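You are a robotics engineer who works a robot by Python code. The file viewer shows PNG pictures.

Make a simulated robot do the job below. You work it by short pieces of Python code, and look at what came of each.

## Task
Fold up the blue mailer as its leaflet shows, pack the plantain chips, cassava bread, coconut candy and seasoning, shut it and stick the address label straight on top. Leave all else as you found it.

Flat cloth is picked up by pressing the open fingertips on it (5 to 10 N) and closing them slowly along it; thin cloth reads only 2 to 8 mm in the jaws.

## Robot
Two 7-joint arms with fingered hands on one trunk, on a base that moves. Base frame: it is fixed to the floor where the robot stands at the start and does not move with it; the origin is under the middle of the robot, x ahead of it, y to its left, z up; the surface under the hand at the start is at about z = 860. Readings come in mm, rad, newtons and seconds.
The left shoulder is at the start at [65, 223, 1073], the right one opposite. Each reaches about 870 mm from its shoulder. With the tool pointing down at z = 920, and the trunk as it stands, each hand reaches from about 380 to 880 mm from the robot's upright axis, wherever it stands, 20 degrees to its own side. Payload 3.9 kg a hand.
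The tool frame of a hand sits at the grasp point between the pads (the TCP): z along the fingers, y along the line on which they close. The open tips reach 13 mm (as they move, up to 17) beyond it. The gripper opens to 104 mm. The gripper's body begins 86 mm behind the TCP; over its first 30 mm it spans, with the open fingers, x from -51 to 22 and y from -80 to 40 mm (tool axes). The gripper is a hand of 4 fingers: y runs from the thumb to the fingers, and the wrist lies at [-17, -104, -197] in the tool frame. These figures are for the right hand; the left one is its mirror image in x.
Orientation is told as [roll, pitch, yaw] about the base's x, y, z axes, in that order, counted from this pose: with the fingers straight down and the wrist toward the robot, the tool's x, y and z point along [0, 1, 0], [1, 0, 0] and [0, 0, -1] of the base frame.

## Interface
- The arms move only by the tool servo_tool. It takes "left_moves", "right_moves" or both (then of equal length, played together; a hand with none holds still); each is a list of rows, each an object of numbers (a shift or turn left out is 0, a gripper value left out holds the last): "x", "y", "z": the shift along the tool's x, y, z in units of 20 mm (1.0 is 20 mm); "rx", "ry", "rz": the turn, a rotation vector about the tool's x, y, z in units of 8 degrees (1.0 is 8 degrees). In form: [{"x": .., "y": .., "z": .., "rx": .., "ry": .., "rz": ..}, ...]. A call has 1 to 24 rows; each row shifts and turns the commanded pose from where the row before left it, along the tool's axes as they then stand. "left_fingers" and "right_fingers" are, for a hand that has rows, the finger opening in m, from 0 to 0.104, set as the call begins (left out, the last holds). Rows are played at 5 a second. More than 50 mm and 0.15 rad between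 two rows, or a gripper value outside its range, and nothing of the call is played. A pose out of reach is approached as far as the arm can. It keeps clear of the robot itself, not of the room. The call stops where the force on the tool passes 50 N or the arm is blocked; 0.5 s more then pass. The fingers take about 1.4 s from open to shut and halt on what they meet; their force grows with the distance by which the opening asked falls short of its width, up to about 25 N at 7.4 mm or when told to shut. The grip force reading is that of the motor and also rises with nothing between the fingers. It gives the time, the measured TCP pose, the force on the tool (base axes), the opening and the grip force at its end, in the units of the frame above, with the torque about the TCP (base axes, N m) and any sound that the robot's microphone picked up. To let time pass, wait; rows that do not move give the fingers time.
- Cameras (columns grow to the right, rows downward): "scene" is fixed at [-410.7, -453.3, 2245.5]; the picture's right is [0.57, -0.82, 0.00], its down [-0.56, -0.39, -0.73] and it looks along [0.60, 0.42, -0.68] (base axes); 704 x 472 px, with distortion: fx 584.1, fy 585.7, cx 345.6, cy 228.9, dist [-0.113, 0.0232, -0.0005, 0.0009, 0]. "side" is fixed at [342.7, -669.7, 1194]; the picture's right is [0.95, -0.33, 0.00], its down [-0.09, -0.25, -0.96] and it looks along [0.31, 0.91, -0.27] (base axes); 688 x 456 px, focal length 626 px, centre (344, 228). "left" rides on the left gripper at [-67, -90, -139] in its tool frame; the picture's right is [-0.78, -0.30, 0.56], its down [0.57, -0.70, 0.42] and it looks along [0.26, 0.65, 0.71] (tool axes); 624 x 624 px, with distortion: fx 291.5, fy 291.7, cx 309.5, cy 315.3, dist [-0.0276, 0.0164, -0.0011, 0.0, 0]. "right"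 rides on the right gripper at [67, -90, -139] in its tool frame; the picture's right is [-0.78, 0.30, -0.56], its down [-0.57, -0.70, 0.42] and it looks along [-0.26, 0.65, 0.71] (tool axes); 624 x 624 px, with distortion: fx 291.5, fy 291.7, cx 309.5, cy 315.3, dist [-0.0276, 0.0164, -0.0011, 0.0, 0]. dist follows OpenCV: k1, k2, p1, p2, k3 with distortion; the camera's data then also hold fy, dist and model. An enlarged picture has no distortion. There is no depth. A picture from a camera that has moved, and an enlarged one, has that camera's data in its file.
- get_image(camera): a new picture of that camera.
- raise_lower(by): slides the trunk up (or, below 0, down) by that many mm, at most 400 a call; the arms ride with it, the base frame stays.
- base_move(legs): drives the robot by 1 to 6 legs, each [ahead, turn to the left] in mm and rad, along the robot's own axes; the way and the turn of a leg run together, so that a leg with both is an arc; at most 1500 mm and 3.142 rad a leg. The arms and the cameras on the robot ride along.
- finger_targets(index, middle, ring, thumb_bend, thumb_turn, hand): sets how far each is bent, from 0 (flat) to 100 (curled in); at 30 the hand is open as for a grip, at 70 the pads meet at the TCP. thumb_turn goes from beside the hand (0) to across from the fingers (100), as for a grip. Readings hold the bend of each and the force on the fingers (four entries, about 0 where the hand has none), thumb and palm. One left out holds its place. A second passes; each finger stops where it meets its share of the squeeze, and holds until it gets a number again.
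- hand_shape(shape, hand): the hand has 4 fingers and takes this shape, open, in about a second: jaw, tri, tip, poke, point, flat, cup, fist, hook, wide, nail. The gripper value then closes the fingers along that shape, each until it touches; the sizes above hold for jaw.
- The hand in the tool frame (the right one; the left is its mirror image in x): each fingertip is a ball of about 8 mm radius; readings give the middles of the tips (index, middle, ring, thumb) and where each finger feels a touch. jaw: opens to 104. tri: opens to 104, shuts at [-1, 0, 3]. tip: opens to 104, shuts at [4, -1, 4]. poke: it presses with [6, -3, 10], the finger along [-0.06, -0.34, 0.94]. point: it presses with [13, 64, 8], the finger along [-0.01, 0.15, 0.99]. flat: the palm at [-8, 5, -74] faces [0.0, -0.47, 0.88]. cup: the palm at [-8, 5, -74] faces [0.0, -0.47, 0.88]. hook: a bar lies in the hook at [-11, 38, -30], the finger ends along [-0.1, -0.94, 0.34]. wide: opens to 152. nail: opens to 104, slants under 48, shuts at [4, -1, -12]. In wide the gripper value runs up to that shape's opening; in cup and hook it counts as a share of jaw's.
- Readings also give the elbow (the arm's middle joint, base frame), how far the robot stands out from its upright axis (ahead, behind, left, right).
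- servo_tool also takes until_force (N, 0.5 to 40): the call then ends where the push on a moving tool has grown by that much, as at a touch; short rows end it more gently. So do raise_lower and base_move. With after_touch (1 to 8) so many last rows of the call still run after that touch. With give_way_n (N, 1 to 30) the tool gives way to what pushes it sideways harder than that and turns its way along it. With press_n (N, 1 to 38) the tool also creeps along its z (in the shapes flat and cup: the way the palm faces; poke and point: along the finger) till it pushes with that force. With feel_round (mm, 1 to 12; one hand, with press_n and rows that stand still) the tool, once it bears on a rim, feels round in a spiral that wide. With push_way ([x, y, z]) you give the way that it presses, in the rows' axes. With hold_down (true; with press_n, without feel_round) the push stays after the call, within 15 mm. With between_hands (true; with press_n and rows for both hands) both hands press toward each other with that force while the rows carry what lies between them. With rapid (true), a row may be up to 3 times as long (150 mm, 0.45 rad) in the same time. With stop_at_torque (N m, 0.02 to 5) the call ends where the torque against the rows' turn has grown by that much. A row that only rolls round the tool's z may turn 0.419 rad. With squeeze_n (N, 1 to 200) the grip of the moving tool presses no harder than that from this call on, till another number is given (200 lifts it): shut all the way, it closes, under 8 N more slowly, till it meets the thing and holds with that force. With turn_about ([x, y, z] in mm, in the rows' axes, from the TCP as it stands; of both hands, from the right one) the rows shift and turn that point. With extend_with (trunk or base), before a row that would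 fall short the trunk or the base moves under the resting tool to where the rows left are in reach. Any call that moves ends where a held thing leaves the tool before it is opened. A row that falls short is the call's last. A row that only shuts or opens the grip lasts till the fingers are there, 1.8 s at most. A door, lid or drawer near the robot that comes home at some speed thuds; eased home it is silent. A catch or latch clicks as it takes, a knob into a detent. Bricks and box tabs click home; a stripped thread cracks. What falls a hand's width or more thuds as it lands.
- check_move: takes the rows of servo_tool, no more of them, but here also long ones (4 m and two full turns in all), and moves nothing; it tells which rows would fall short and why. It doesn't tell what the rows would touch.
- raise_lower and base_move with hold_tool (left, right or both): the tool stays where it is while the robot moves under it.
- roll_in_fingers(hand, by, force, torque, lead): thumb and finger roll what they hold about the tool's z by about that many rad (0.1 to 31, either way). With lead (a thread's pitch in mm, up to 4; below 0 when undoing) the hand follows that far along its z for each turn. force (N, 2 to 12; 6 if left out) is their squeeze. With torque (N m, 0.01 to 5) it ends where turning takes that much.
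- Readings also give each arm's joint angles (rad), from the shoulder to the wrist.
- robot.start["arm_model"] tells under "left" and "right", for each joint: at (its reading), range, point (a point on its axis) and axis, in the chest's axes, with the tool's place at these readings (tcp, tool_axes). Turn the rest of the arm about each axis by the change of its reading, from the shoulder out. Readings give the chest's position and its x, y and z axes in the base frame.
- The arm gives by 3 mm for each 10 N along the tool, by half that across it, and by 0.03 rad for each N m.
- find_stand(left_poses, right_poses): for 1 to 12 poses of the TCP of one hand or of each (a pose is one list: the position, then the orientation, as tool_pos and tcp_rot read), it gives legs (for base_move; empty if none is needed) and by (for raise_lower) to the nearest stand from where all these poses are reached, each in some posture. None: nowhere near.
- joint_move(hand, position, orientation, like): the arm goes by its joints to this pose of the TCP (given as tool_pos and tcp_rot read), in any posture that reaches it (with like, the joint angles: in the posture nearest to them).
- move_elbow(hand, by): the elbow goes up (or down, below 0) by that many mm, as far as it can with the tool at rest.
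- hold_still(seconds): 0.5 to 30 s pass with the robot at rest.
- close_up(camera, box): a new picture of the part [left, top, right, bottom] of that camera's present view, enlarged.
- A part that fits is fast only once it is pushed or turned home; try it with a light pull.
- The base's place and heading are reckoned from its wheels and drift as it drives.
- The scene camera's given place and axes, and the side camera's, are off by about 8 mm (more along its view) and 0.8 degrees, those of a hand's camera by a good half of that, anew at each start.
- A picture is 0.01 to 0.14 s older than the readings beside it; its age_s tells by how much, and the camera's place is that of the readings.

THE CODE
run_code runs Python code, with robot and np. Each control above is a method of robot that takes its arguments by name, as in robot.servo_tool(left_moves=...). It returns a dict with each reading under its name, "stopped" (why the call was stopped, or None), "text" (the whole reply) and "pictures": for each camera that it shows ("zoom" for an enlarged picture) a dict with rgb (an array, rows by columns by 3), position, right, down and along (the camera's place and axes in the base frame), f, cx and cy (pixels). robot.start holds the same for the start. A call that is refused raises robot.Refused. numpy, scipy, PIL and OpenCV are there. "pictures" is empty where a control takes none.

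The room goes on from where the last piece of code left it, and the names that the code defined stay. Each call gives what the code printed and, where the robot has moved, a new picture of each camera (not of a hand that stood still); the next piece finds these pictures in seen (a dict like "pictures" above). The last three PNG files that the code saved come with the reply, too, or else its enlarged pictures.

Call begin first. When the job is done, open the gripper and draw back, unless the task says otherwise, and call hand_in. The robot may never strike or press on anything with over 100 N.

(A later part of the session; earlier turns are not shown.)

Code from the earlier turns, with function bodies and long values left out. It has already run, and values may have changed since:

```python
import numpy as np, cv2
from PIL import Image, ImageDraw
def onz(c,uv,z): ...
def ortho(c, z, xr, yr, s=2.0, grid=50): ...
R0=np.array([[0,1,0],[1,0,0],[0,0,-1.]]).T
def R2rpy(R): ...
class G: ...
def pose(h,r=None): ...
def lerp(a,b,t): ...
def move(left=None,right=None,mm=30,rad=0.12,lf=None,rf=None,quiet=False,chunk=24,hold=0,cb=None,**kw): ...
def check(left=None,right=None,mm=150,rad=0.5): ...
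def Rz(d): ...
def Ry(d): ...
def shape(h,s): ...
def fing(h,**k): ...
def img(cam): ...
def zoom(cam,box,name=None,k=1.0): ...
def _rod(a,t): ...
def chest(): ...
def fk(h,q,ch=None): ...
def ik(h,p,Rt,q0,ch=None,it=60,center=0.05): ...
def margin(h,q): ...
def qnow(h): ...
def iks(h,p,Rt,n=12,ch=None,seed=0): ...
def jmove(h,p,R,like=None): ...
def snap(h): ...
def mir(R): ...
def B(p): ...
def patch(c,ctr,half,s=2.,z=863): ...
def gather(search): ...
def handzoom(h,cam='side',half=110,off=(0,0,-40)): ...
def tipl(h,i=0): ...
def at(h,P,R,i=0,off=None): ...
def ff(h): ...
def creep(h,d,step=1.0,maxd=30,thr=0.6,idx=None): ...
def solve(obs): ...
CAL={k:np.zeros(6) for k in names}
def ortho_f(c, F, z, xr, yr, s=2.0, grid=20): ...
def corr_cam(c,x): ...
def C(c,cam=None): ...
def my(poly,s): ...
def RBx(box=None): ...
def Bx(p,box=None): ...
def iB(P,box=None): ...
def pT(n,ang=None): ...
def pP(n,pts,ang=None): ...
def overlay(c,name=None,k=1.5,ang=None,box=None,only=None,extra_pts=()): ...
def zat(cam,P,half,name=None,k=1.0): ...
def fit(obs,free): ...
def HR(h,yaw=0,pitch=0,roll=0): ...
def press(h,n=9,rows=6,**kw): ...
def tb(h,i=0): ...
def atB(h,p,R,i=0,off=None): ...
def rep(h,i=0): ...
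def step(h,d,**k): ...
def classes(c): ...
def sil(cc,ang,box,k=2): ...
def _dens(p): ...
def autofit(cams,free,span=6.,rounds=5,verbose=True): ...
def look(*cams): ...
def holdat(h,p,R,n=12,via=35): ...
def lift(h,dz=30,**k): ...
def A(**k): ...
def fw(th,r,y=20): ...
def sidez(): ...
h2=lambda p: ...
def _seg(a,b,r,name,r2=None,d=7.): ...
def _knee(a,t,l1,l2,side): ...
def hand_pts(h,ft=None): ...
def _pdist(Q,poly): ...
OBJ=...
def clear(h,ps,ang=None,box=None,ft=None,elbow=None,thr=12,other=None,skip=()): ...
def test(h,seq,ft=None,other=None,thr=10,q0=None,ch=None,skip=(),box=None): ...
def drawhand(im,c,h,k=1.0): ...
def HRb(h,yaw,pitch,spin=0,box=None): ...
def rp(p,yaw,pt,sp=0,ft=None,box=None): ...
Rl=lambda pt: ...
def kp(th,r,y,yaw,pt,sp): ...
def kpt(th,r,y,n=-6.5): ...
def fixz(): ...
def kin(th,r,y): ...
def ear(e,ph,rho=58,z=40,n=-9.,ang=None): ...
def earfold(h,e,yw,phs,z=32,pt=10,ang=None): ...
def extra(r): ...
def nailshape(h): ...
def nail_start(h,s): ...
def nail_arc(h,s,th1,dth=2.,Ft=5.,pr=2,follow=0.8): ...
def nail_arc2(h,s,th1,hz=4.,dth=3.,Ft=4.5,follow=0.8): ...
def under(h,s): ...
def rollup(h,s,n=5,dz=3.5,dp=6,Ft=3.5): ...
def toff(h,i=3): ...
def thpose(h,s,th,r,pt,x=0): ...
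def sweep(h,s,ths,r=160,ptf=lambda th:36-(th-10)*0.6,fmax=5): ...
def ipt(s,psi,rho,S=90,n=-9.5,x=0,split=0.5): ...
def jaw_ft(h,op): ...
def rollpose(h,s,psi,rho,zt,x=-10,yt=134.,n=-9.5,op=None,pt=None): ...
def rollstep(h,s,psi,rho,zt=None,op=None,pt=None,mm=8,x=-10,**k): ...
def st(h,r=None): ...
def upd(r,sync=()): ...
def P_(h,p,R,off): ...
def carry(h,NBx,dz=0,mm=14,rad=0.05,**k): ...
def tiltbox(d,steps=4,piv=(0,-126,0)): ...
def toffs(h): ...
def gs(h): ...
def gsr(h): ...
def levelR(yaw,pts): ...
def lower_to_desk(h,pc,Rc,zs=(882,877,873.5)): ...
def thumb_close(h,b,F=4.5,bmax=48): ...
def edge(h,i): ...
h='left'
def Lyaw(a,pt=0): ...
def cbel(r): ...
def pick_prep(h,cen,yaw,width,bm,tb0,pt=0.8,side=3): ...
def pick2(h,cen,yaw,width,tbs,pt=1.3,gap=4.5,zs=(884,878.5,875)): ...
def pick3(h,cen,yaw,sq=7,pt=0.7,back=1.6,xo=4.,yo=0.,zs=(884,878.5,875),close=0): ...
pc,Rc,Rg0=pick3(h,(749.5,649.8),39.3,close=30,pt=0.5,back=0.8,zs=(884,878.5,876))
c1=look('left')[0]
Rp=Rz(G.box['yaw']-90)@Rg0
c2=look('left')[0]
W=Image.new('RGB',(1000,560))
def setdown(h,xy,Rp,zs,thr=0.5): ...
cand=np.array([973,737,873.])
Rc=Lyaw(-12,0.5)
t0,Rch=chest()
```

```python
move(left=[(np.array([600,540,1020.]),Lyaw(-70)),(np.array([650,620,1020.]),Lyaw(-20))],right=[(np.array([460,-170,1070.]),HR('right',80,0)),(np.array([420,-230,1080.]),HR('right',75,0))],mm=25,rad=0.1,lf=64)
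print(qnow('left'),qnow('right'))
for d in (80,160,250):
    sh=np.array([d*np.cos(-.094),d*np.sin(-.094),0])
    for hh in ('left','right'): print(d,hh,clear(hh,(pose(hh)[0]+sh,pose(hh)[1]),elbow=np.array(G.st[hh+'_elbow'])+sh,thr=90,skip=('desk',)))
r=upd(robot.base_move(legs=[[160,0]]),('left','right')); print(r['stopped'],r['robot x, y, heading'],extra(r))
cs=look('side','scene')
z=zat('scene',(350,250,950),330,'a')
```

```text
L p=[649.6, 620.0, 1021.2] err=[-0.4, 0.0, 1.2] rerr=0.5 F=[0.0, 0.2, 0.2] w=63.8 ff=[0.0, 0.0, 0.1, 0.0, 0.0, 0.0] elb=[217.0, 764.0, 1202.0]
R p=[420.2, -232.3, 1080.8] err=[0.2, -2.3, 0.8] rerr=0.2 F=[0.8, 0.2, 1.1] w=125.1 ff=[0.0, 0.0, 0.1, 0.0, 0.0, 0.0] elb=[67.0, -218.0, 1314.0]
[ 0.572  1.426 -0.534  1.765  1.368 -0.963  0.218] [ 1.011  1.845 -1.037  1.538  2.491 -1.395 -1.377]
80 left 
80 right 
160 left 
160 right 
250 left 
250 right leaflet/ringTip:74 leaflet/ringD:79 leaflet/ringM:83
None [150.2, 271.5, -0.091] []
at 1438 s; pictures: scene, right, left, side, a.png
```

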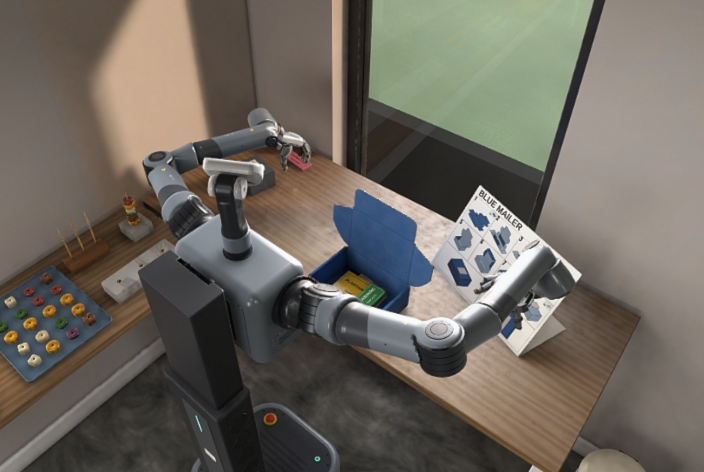

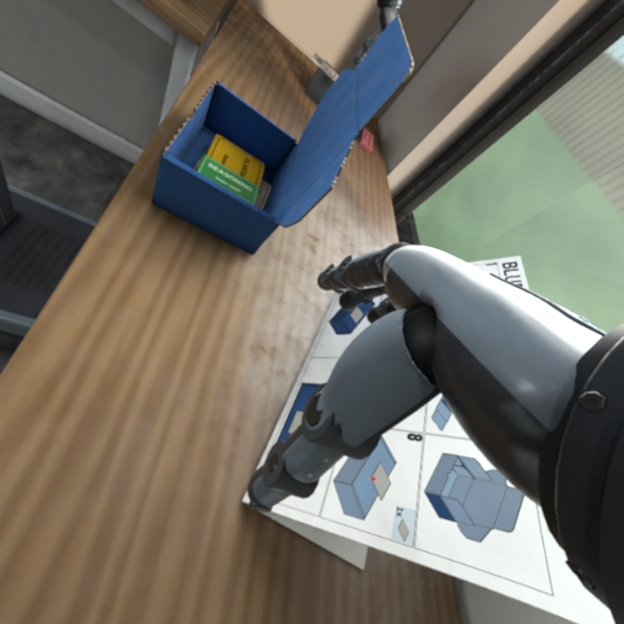

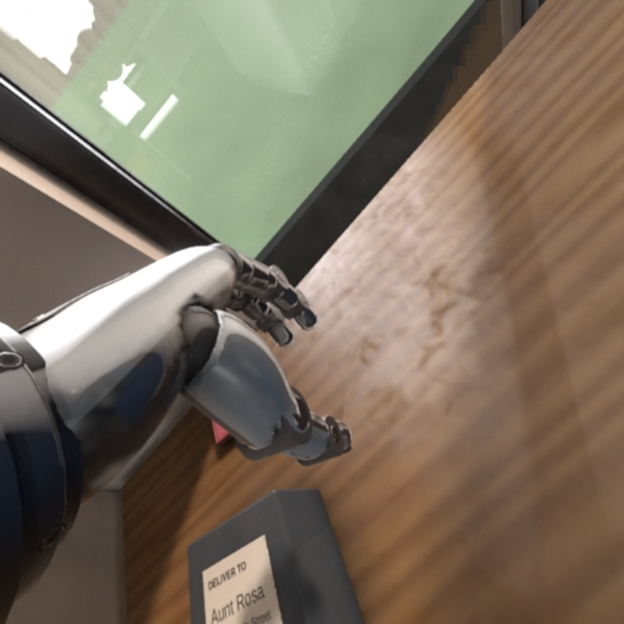

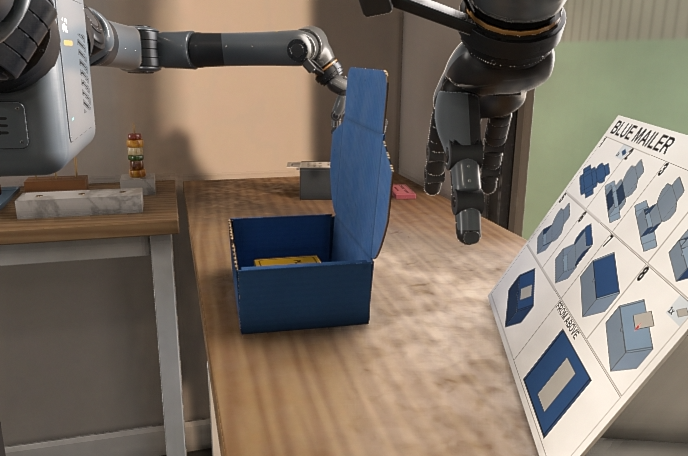

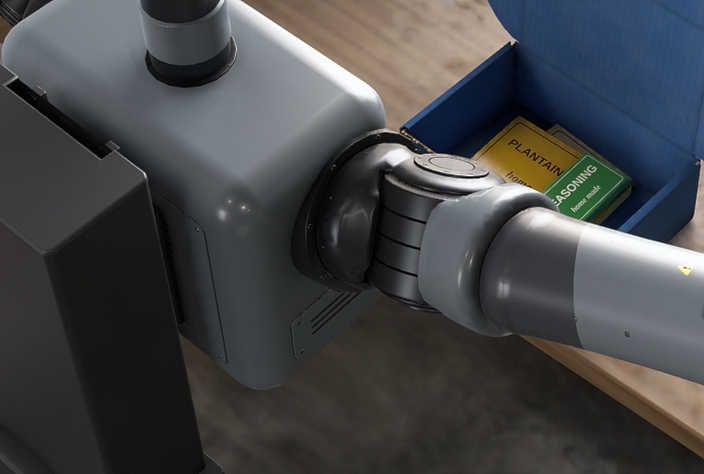

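```python
r=upd(robot.base_move(legs=[[100,0]]),('left','right')); print(r['stopped'],r['robot x, y, heading'],extra(r))
h='left'
print(check(left=[(np.array([955,720,965.]),Lyaw(-12))]))
move(left=[(np.array([955,720,965.]),Lyaw(-12))],mm=18); print(qnow(h),clear(h,pose(h),elbow=np.array(G.st['left_elbow']),thr=60))
cs=look('left'); ortho(C('left'),873,(885,1065),(645,825),3.5,20).save('b.png'); print(G.st['left_fingertips'])
```

```text
None [251.2, 264.2, -0.089] []
every row is in reach
left fingertips at the last pose, as now bent (base frame): [[992.0, 702.0, 961.0], [997.0, 722.0, 961.0], [1001.0, 744.0, 965.0], [915.0, 729.0, 962.0]]
L p=[957.0, 719.7, 963.8] err=[2.0, -0.3, -1.2] rerr=0.5 F=[-0.1, -0.8, -0.6] w=63.8 ff=[0.0, 0.0, 0.0, 0.1, 0.0, 0.0] elb=[511.0, 717.0, 1172.0]
[ 0.656  1.248 -0.569  1.253  1.419 -0.927 -0.096] 
[[-10.5, 40.2, 4.6], [11.1, 40.6, 4.3], [32.9, 40.2, -0.1], [0.1, -40.7, 2.4]]
at 1442 s; pictures: scene, right, left, side, b.png
```

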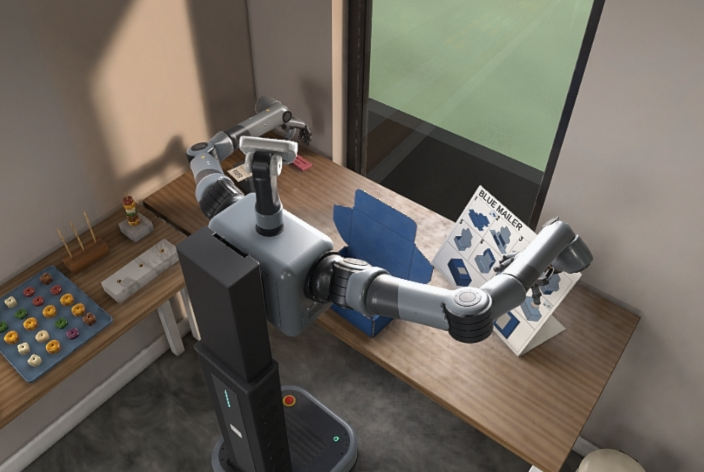

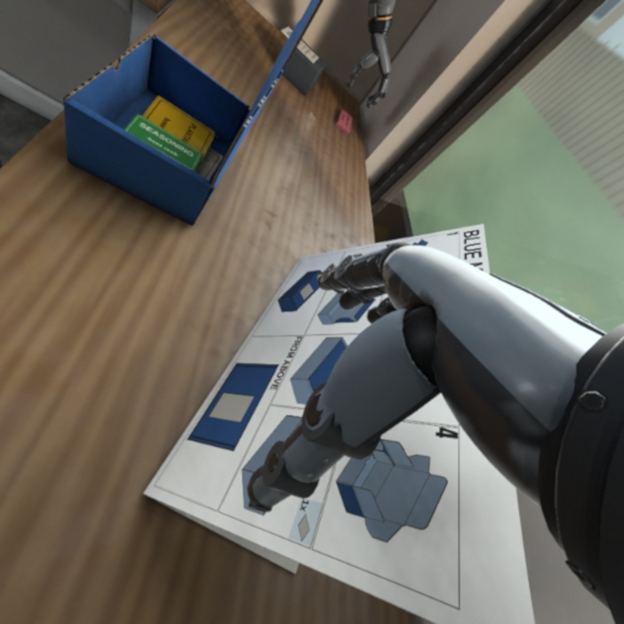

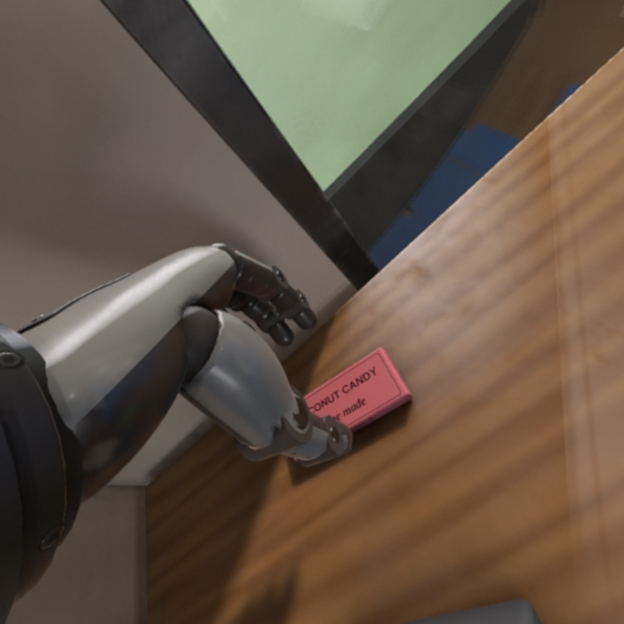

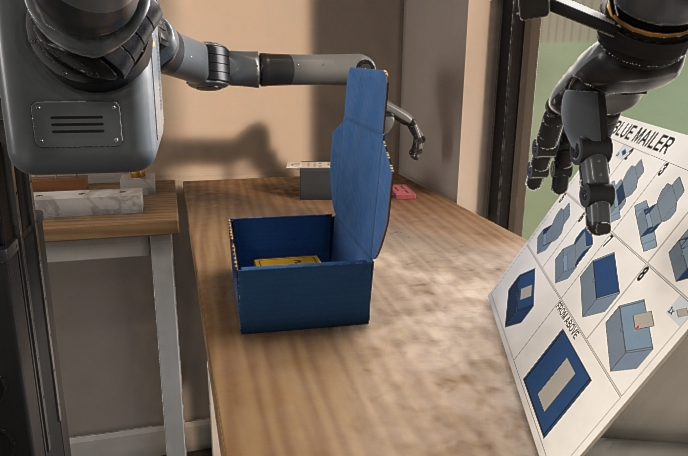

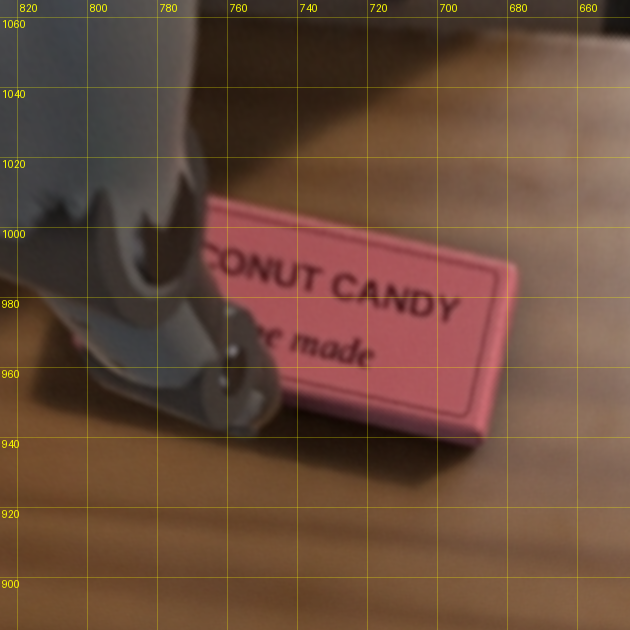

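```python
print(onz(C('left'),(330,298),860),onz(C('left'),(147,485),860))
pc,Rc,Rg0=pick3(h,(978,740.5),-12.3,close=24,pt=0.3,back=0.6,zs=(884,879,877),yo=-1)
if pc is not None:
    move(left=(G.cmd[h][0]+[0,0,12],None),mm=3,quiet=True)
    for i in range(3): upd(robot.hold_still(seconds=2)); gsr(h)
print(G.st['left_fingertips'])
z2=zat('scene',(978,740,890),110,'c')
```

```text
[1088.60501281  679.84233748  860.        ] [1090.06980979 1025.2255935   860.        ]
63.9 [869.2, 869.4, 873.7, 871.0] [0.0, 1.8, 0.0, 0.0, 0.1, 0.0] [None, [-1.8, 1.5, -8.6], None, None] None 
[978.2 735.7 873.6]
44.5 [868.1, 867.1, 870.0, 868.9] [5.5, 1.8, 1.4, 0.1, 8.4, 0.0] [[-3.6, -0.6, -2.7], [-5.8, 2.3, -0.0], [-6.7, 1.3, 0.5], [4.3, -2.2, -0.9]] [-0.29, 0.2, 2.97] 
[[-8.9, 28.2, 3.7], [10.5, 29.0, 4.6], [32.3, 28.0, 1.7], [0.3, -33.8, 2.7]]
44.4 [4.0, 1.7, 1.6, 0.0, 7.1, 0.0] edge above tips [-0.3, 0.7, 0.4, -0.0] [0.02, 0.12, -0.8] 
44.4 [4.0, 1.7, 1.5, 0.1, 7.1, 0.0] edge above tips [0.2, -0.5, 0.8, 0.5] [-0.07, 0.0, -0.94] 
44.4 [4.0, 1.8, 1.6, 0.0, 7.1, 0.0] edge above tips [-0.4, 0.4, 1.4, -0.2] [-0.14, 0.12, -0.73] 
[[-8.9, 28.2, 3.7], [10.5, 29.0, 4.6], [32.3, 28.0, 1.7], [0.3, -33.8, 2.7]]
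at 1460 s; pictures: scene, left, side, c.png
```

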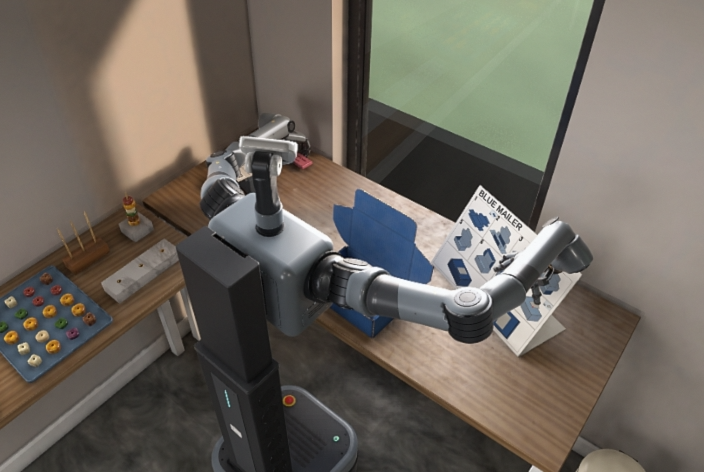

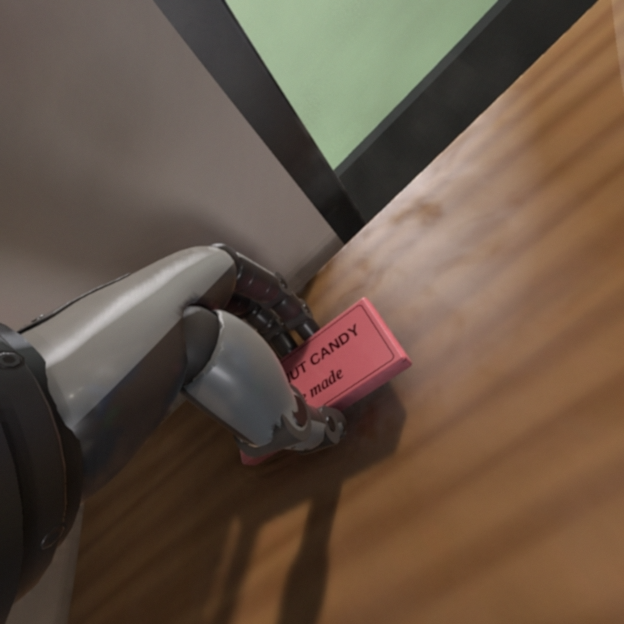

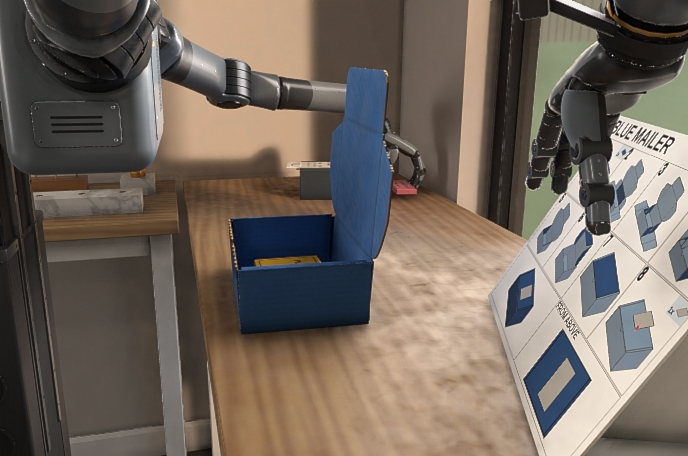

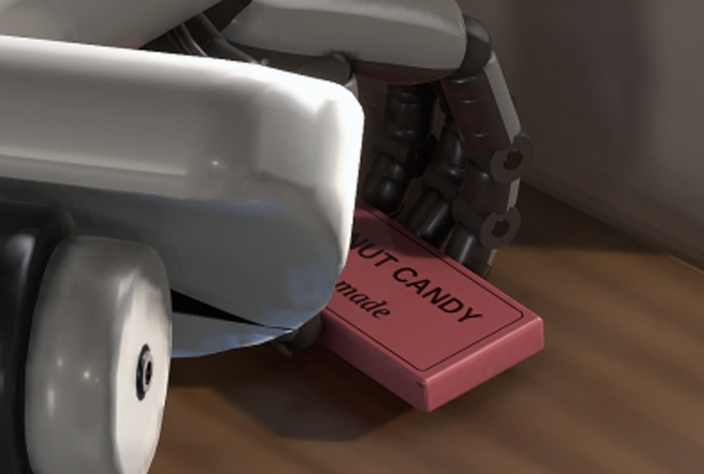

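```python
move(left=[(np.array([975,690,895.]),Rc),(np.array([940,540,897.]),Rz(-25)@Rg0)],mm=16,rad=0.08); gsr(h); print(clear(h,pose(h),elbow=np.array(G.st['left_elbow']),thr=70,skip=('desk',)))
r=upd(robot.base_move(legs=[[-258,0]]),('left','right')); print(r['stopped'],r['robot x, y, heading'],extra(r)); gsr(h)
Rp=Rz(G.box['yaw']-90)@Rg0
move(left=[(np.array([630,500,893.]),Rz(-60)@Rg0),(Bx((0,250,33)),Rp)],mm=16,rad=0.09); gsr(h)
move(right=(Bx((-20,-260,170)),HR('right',85,0)),mm=25,quiet=True)
cs=look('left','right','scene','side')
zl=zat('left',Bx((-20,40,50)),170); zr=zat('right',Bx((0,0,60)),200)
overlay(zl,'a',1.3); overlay(zr,'b',1.3)
```

```text
L p=[940.1, 539.7, 897.3] err=[0.1, -0.3, 0.3] rerr=0.3 F=[0.1, 0.4, -1.4] w=44.4 ff=[3.8, 1.7, 1.6, 0.0, 7.0, 0.0] elb=[518.0, 698.0, 1131.0]
44.4 [3.8, 1.7, 1.6, 0.0, 7.0, 0.0] edge above tips [0.1, 0.7, 1.0, -0.4] None 

None [-2.5, 286.0, -0.09] []
44.4 [3.9, 1.6, 1.7, 0.0, 6.9, 0.1] edge above tips [-0.5, 0.2, 0.6, -0.3] None 
L p=[578.6, 415.2, 892.2] err=[0.4, -0.3, -0.8] rerr=0.2 F=[0.4, -0.4, 0.0] w=44.4 ff=[3.8, 1.5, 1.5, 0.0, 7.0, 0.0] elb=[296.0, 683.0, 1120.0]
44.4 [3.8, 1.5, 1.5, 0.0, 7.0, 0.0] edge above tips [-0.0, -0.0, 0.8, -0.4] None
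at 1471 s; pictures: scene, right, left, side, a.png, b.png
```

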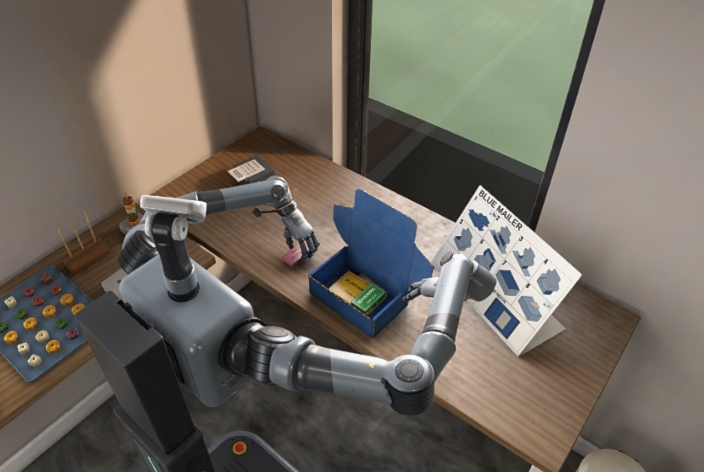

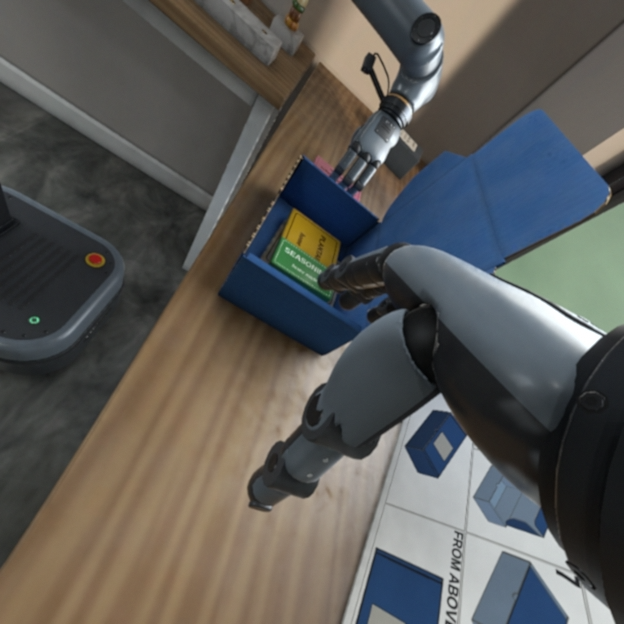

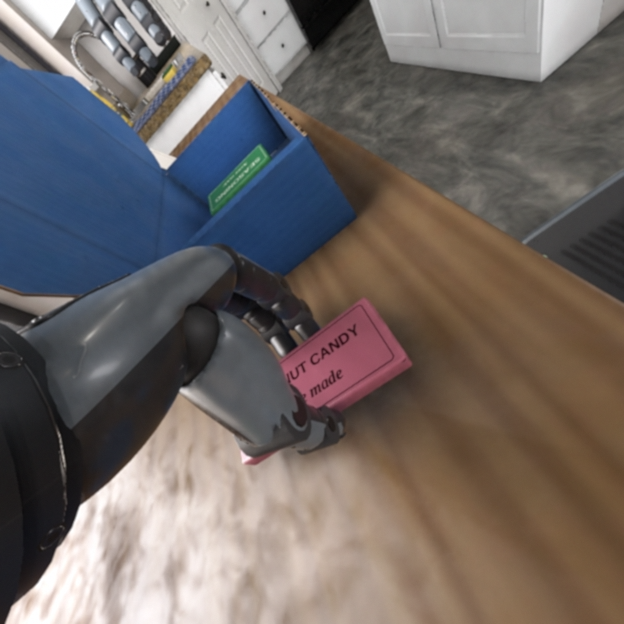

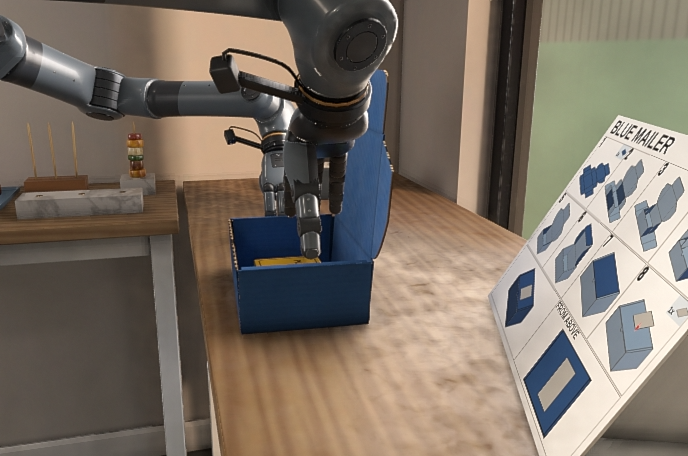

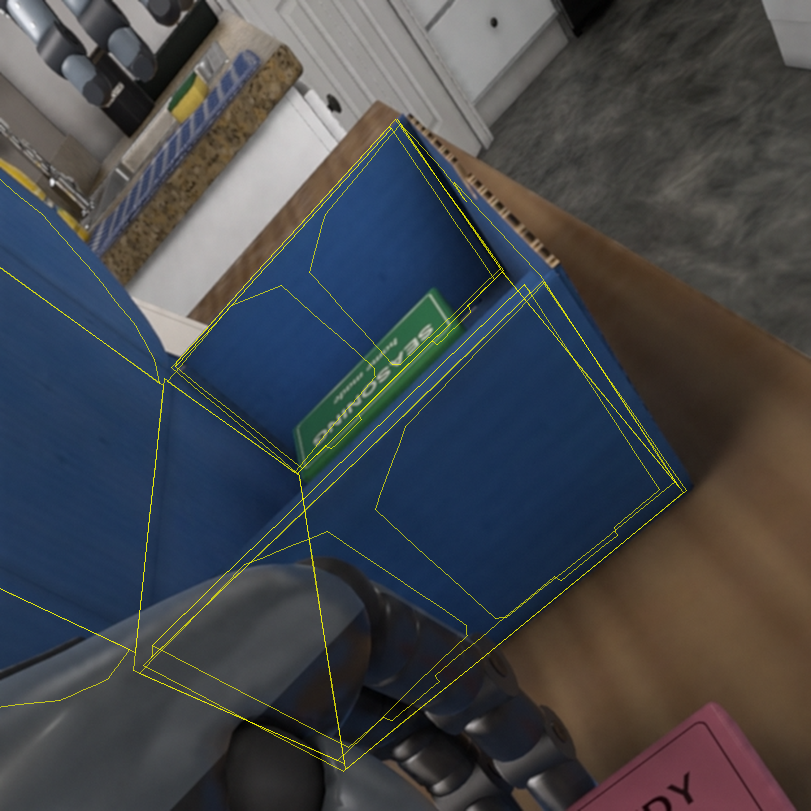

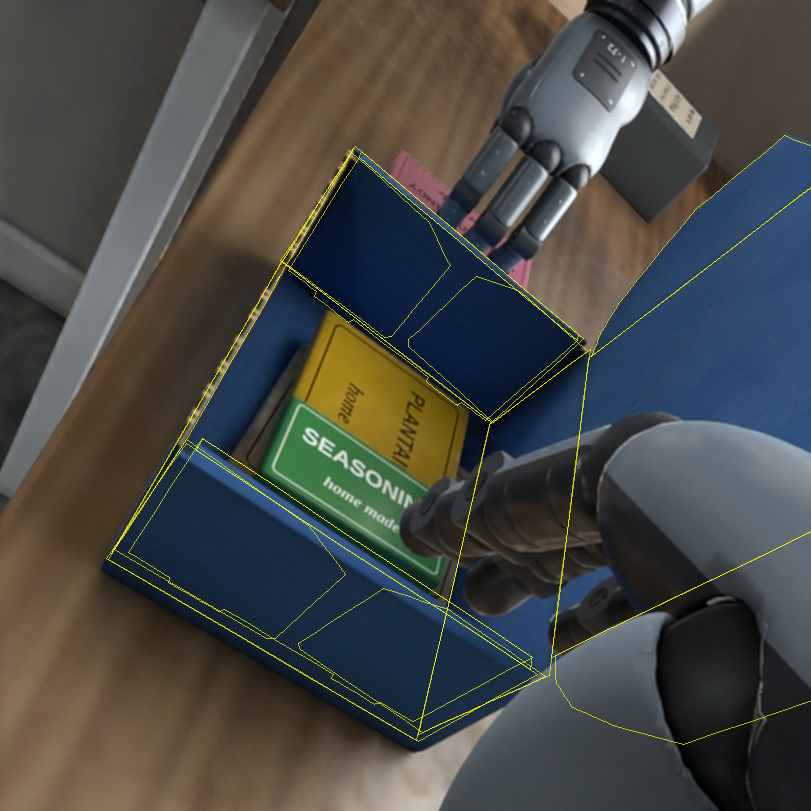

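```python
move(left=[(Bx((-4,225,115)),Rp),(Bx((-3,30,115)),Rp),(Bx((1,30,56)),Rp)],mm=14,quiet=True); gsr(h)
if ff(h)[4]>4 and not G.st['stopped']:
    if setdown(h,(1,30),Rp,(50,47.5,46,44.5,43,41.5,40),0.3):
        move(left=G.cmd[h],lf=57,hold=4,quiet=True); gs(h)
        step(h,(0,0,22),mm=7); gs(h); step(h,(-4,0,75),mm=16)
        move(left=(Bx((-20,260,170)),Rp),mm=25,quiet=True)
cs=look('scene','left','right','side'); z=zat('scene',Bx((0,0,40)),170,'a')
zs=zat('side',(800,-130,990),260,'b',1.5)
```

```text
44.6 [3.3, 2.1, 1.0, 0.0, 6.9, 0.1] edge above tips [-0.1, 0.7, -0.5, -0.8] None 
50 [0.09, 0.3, -0.47] [3.5 2.3 1.1 0.  6.8 0. ]
47.5 [0.22, -0.45, -0.42] [3.4 2.2 1.2 0.1 6.8 0. ]
46 [-0.22, -0.3, -0.85] [3.5 2.2 1.1 0.1 6.8 0. ]
44.5 [-0.23, 0.08, -0.94] [3.5 2.3 1.1 0.  6.8 0. ]
43 [0.09, -0.02, 1.27] [3.5 4.4 1.1 0.  6.9 0. ]
57.2 [897.7, 898.0, 902.3, 898.5] [0.0, 0.0, 0.1, 0.1, 0.2, 0.0] [None, None, None, None] [0.06, 0.45, 0.98] 
57.2 [919.4, 919.7, 923.9, 920.2] [0.1, 0.1, 0.0, 0.0, 0.0, 0.0] [None, None, None, None] None
at 1489 s; pictures: scene, left, side, a.png, b.png
```

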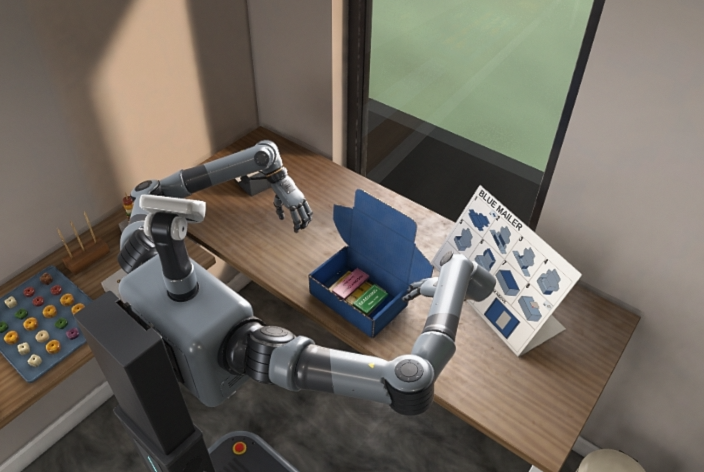

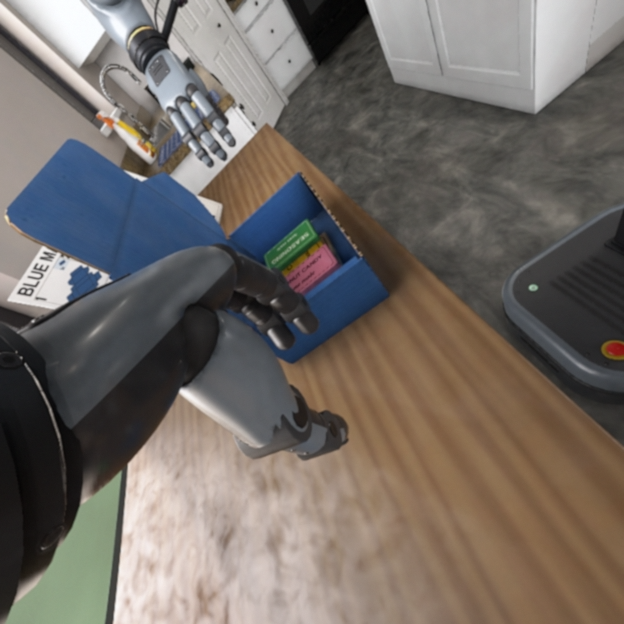

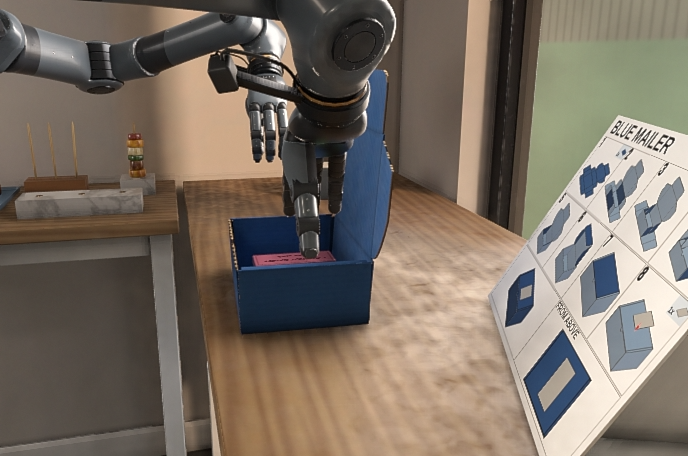

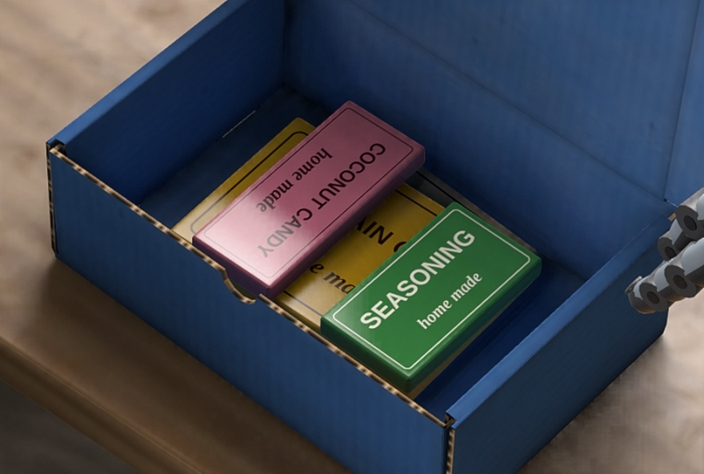

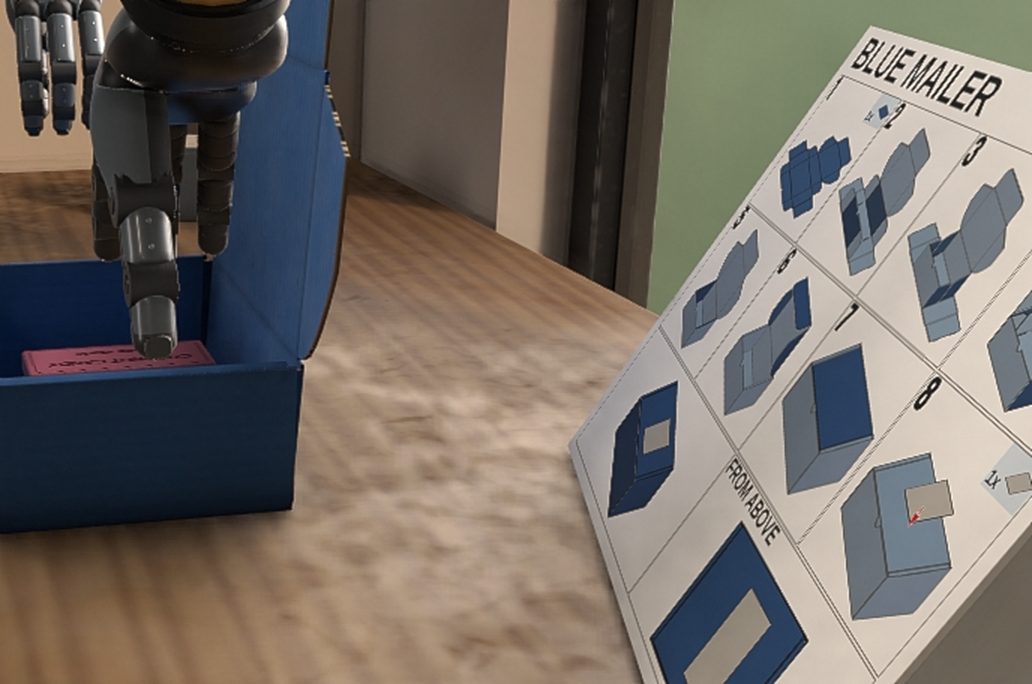

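```python
OBJ.pop('candy',None)
move(left=(Bx((-60,230,260)),HR('left',75,-5)),right=(Bx((-60,-250,260)),HR('right',75,-5)),mm=25,quiet=True)
cs=look('scene','left','right','side')
zl=zat('left',Bx((20,0,110)),260); zr=zat('right',Bx((20,0,110)),260)
zz=[zat('side',Bx((0,0,130)),330),zat('scene',Bx((0,0,130)),380)]
G.ang.update(WR=5,WL=0,T=0)
autofit(zz,['K','lid','T','WR','WL','x','y','yaw'],span=3); bf=dict(G.box); af=dict(G.ang)
overlay(zz[1],'c',1.2)
autofit([zl,zr],['K','lid','x','y','yaw'],span=3); bh=dict(G.box)
overlay(zl,'a',1.3); overlay(zr,'b',1.3); print(bf,bh)
```

```text
fit {'K': 85.0, 'lid': 0.6, 'T': 0.8, 'WR': 7.1, 'WL': 1.3, 'x': 549.1, 'y': 167.6, 'yaw': -6.6}
fit {'K': 85.0, 'lid': 1.3, 'x': 549.1, 'y': 162.1, 'yaw': -7.0}
{'x': 549.125, 'y': 167.5625, 'yaw': -6.59375} {'x': 549.125, 'y': 162.125, 'yaw': -6.96875}
at 1491 s; pictures: scene, right, left, side, c.png, a.png, b.png
```

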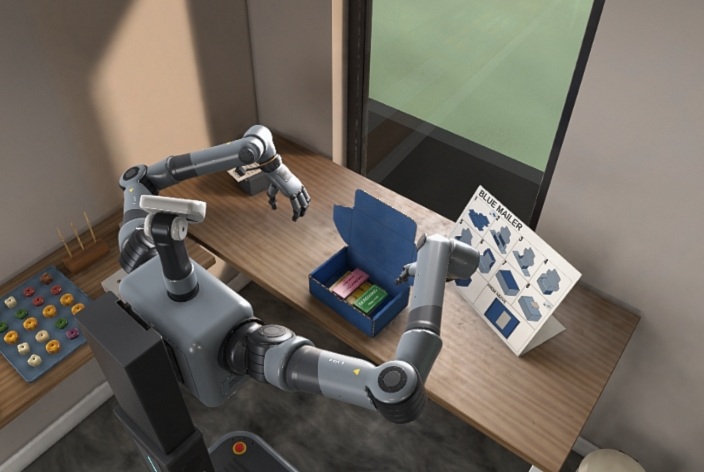

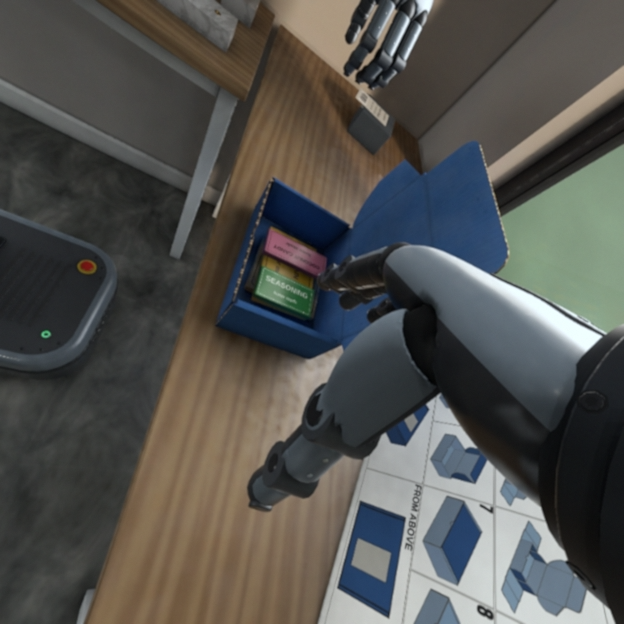

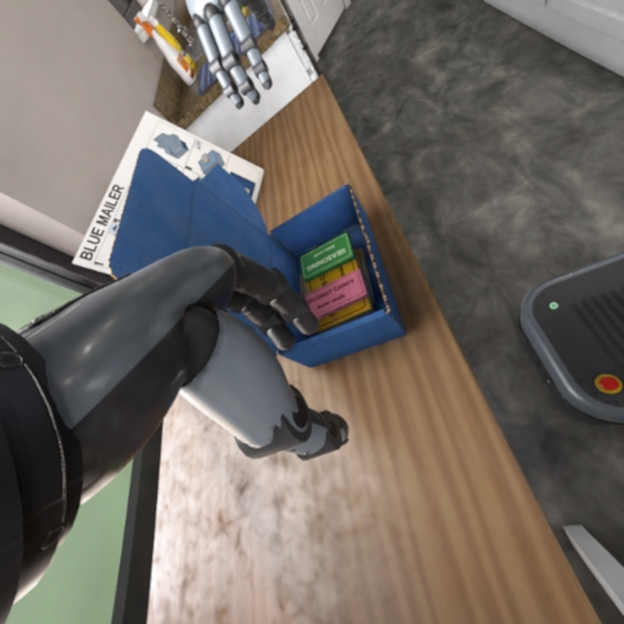

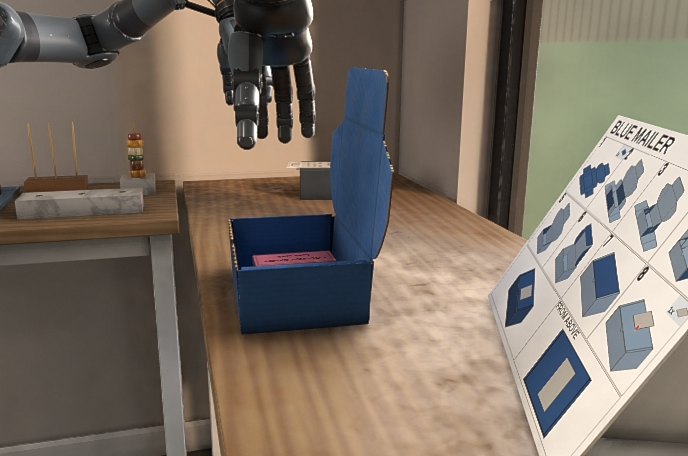

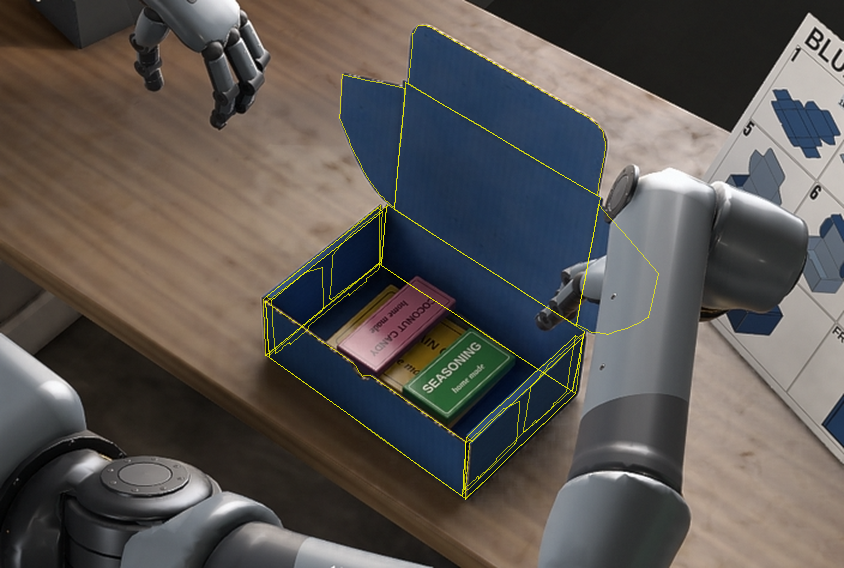

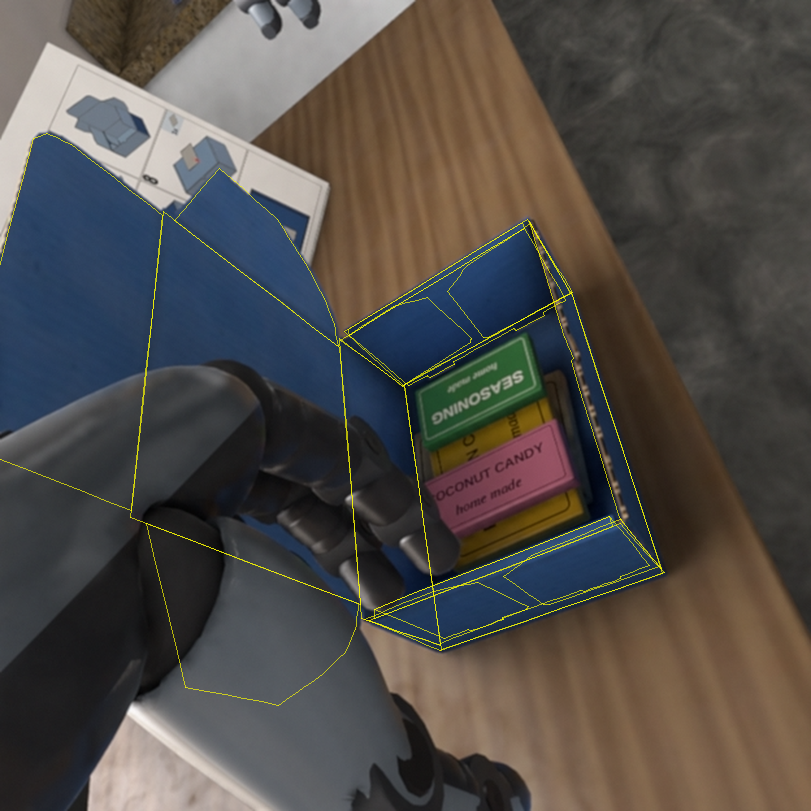

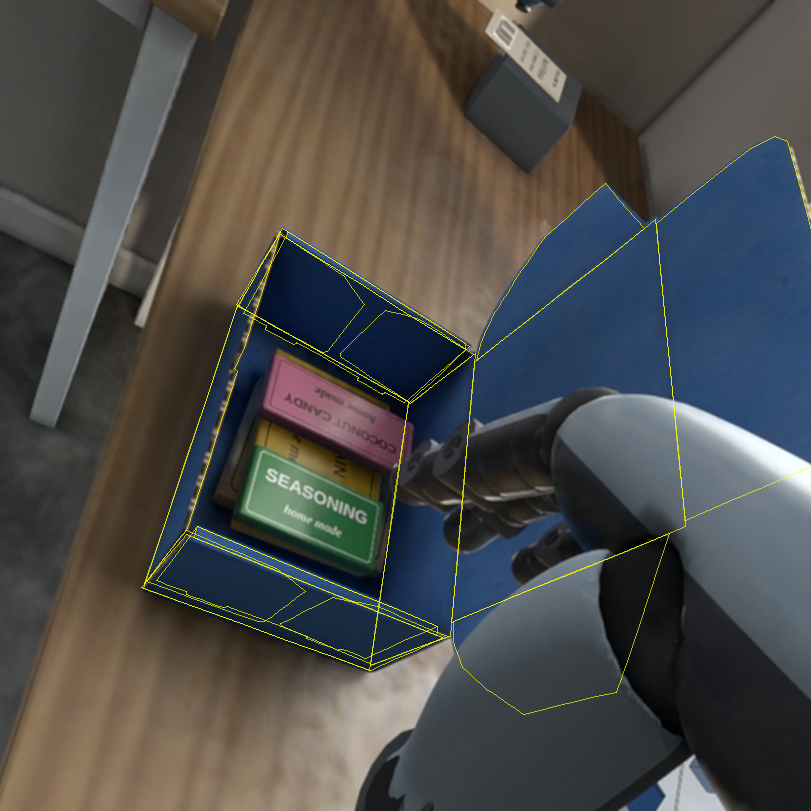

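```python
G.fixT=(np.eye(3),np.zeros(3))
def C(c,cam=None):
    if isinstance(c,str): cam=c; c=G.pic[c]
    cam=cam or c['cam']; o=corr_cam(c,CAL[cam])
    if cam in ('scene','side'):
        R,t=G.fixT; o['position']=R@o['position']+t
        for k in ('right','down','along'): o[k]=R@o[k]
    return o
def refix(bf,bh):
    R=Rz(bh['yaw']-bf['yaw']); t=np.array([bh['x'],bh['y'],0])-R@np.array([bf['x'],bf['y'],0]); R0_,t0_=G.fixT; G.fixT=(R@R0_,R@t0_+t)
refix(bf,bh)
G.ang.update(lid=1.0)
def tuckA(T,lid,pitch,rho=58,y=-20):
    a=A(T=T,lid=lid); return (Bx(pP('T',(322+rho,y),a)),RBx()@Ry(-pitch)@R0),a
def tuckC(h,T,lid,rho=50,yaw=0,dep=16):
    s=-1 if h=='right' else 1
    a=A(T=T,lid=lid); R,_=pT('T',a); u=R[:,0]; n=R[:,2]     # radial, inner normal
    z=np.array([0,-s,0.]); y=-n; Rt=np.c_[np.cross(y,z),y,z]
    return (Bx(pP('T',(322+rho,s*(108-dep)),a)),RBx()@Rt),a
ft0=jaw_ft('right',8)
print('A'); q=test('right',[(*tuckA(T,0,T+G.ang['K']-90),str(T)) for T in (0,20,40,60,75,90)],ft=ft0,thr=10,skip=('T',)); print(np.round(q,2),np.round(fk('right',q)[2][[1,3,5]]).tolist())
print('C'); q=test('right',[(*tuckC('right',T,0),str(T)) for T in (0,20,40,60,75,90)],ft=ft0,thr=10,skip=('T',)); print(np.round(q,2),np.round(fk('right',q)[2][[1,3,5]]).tolist())
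print('C left'); q=test('left',[(*tuckC('left',T,0),str(T)) for T in (0,20,40,60,75,90)],ft=jaw_ft('left',8),thr=10,skip=('T',)); print(np.round(q,2),np.round(fk('left',q)[2][[1,3,5]]).tolist())
print(qnow('right'),qnow('left'))
Image.fromarray(G.pic['side']['rgb']).resize((172,114)).save('a.png')
```

```text
A
0 m0.70(j6) 
20 m0.49(j4) 
40 m0.33(j4) 
60 m0.39(j4) 
75 m0.53(j4) 
90 m0.72(j4) 
[ 0.34  0.66 -0.8   1.8  -1.56 -1.02  2.  ] [[54.0, 58.0, 1223.0], [153.0, -106.0, 1004.0], [385.0, 145.0, 1020.0]]
C
0 m0.78(j4) 
20 m0.76(j2) 
40 m0.62(j2) 
60 m0.54(j2) 
75 m0.52(j6) 
90 m0.36(j6) WR/palm:6
[ 0.61  0.23  0.46  1.12  2.22 -1.65 -1.16] [[59.0, 58.0, 1226.0], [240.0, -20.0, 1012.0], [574.0, -132.0, 1000.0]]
C left
0 m0.74(j4) 
20 m0.76(j4) 
40 m0.57(j2) 
60 m0.46(j2) 
75 m0.42(j2) 
90 m0.43(j2) 
[ 0.65  0.03  0.3   1.15  2.12 -1.5  -1.26] [[101.0, 500.0, 1226.0], [293.0, 478.0, 1010.0], [644.0, 441.0, 1001.0]]
[ 1.178  1.759 -0.963  1.929  2.281 -1.264 -0.834] [ 0.93   1.271 -0.529  2.056  1.864 -1.393 -0.354]
at 1491 s; pictures: a.png
```

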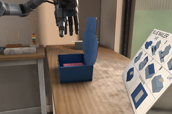

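```python
pC=[tuckC('right',T,0)[0] for T in (0,30,60,92)]
pre=(pC[0][0]+RBx()@[0,-70,0],pC[0][1])
print(check(right=[pre]+pC,mm=60,rad=0.27)[:700])
pA=[tuckA(T,0,T+G.ang['K']-90)[0] for T in (0,30,60,92)]
print(check(right=[(Bx((20,-200,380)),HR('right',40,0)),(pA[0][0]+[0,0,60],pA[0][1])]+pA,mm=80,rad=0.3)[:700])
seq=[(lerp(G.cmd['right'],pre,t),G.ang,f'{t:.1f}') for t in np.linspace(0.1,1,10)]
test('right',seq,ft=jaw_ft('right',45),thr=40)
```

```text
every row is in reach
right fingertips at the last pose, as now bent (base frame): [[581.0, 62.0, 1178.0], [606.0, 63.0, 1179.0], [630.0, 55.0, 1176.0], [585.0, 63.0, 1038.0]]
every row is in reach
right fingertips at the last pose, as now bent (base frame): [[593.0, 151.0, 1177.0], [594.0, 125.0, 1179.0], [586.0, 101.0, 1179.0], [586.0, 139.0, 1038.0]]
0.1 m0.52(j6) 
0.2 m0.50(j6) 
0.3 m0.49(j6) 
0.4 m0.49(j6) 
0.5 m0.52(j6) 
0.6 m0.55(j6) 
0.7 m0.61(j6) WR/ringTip:38
0.8 m0.67(j6) WR/ringTip:38
0.9 m0.76(j6) 
1.0 m0.88(j6)
at 1491 s; pictures: scene, side
```

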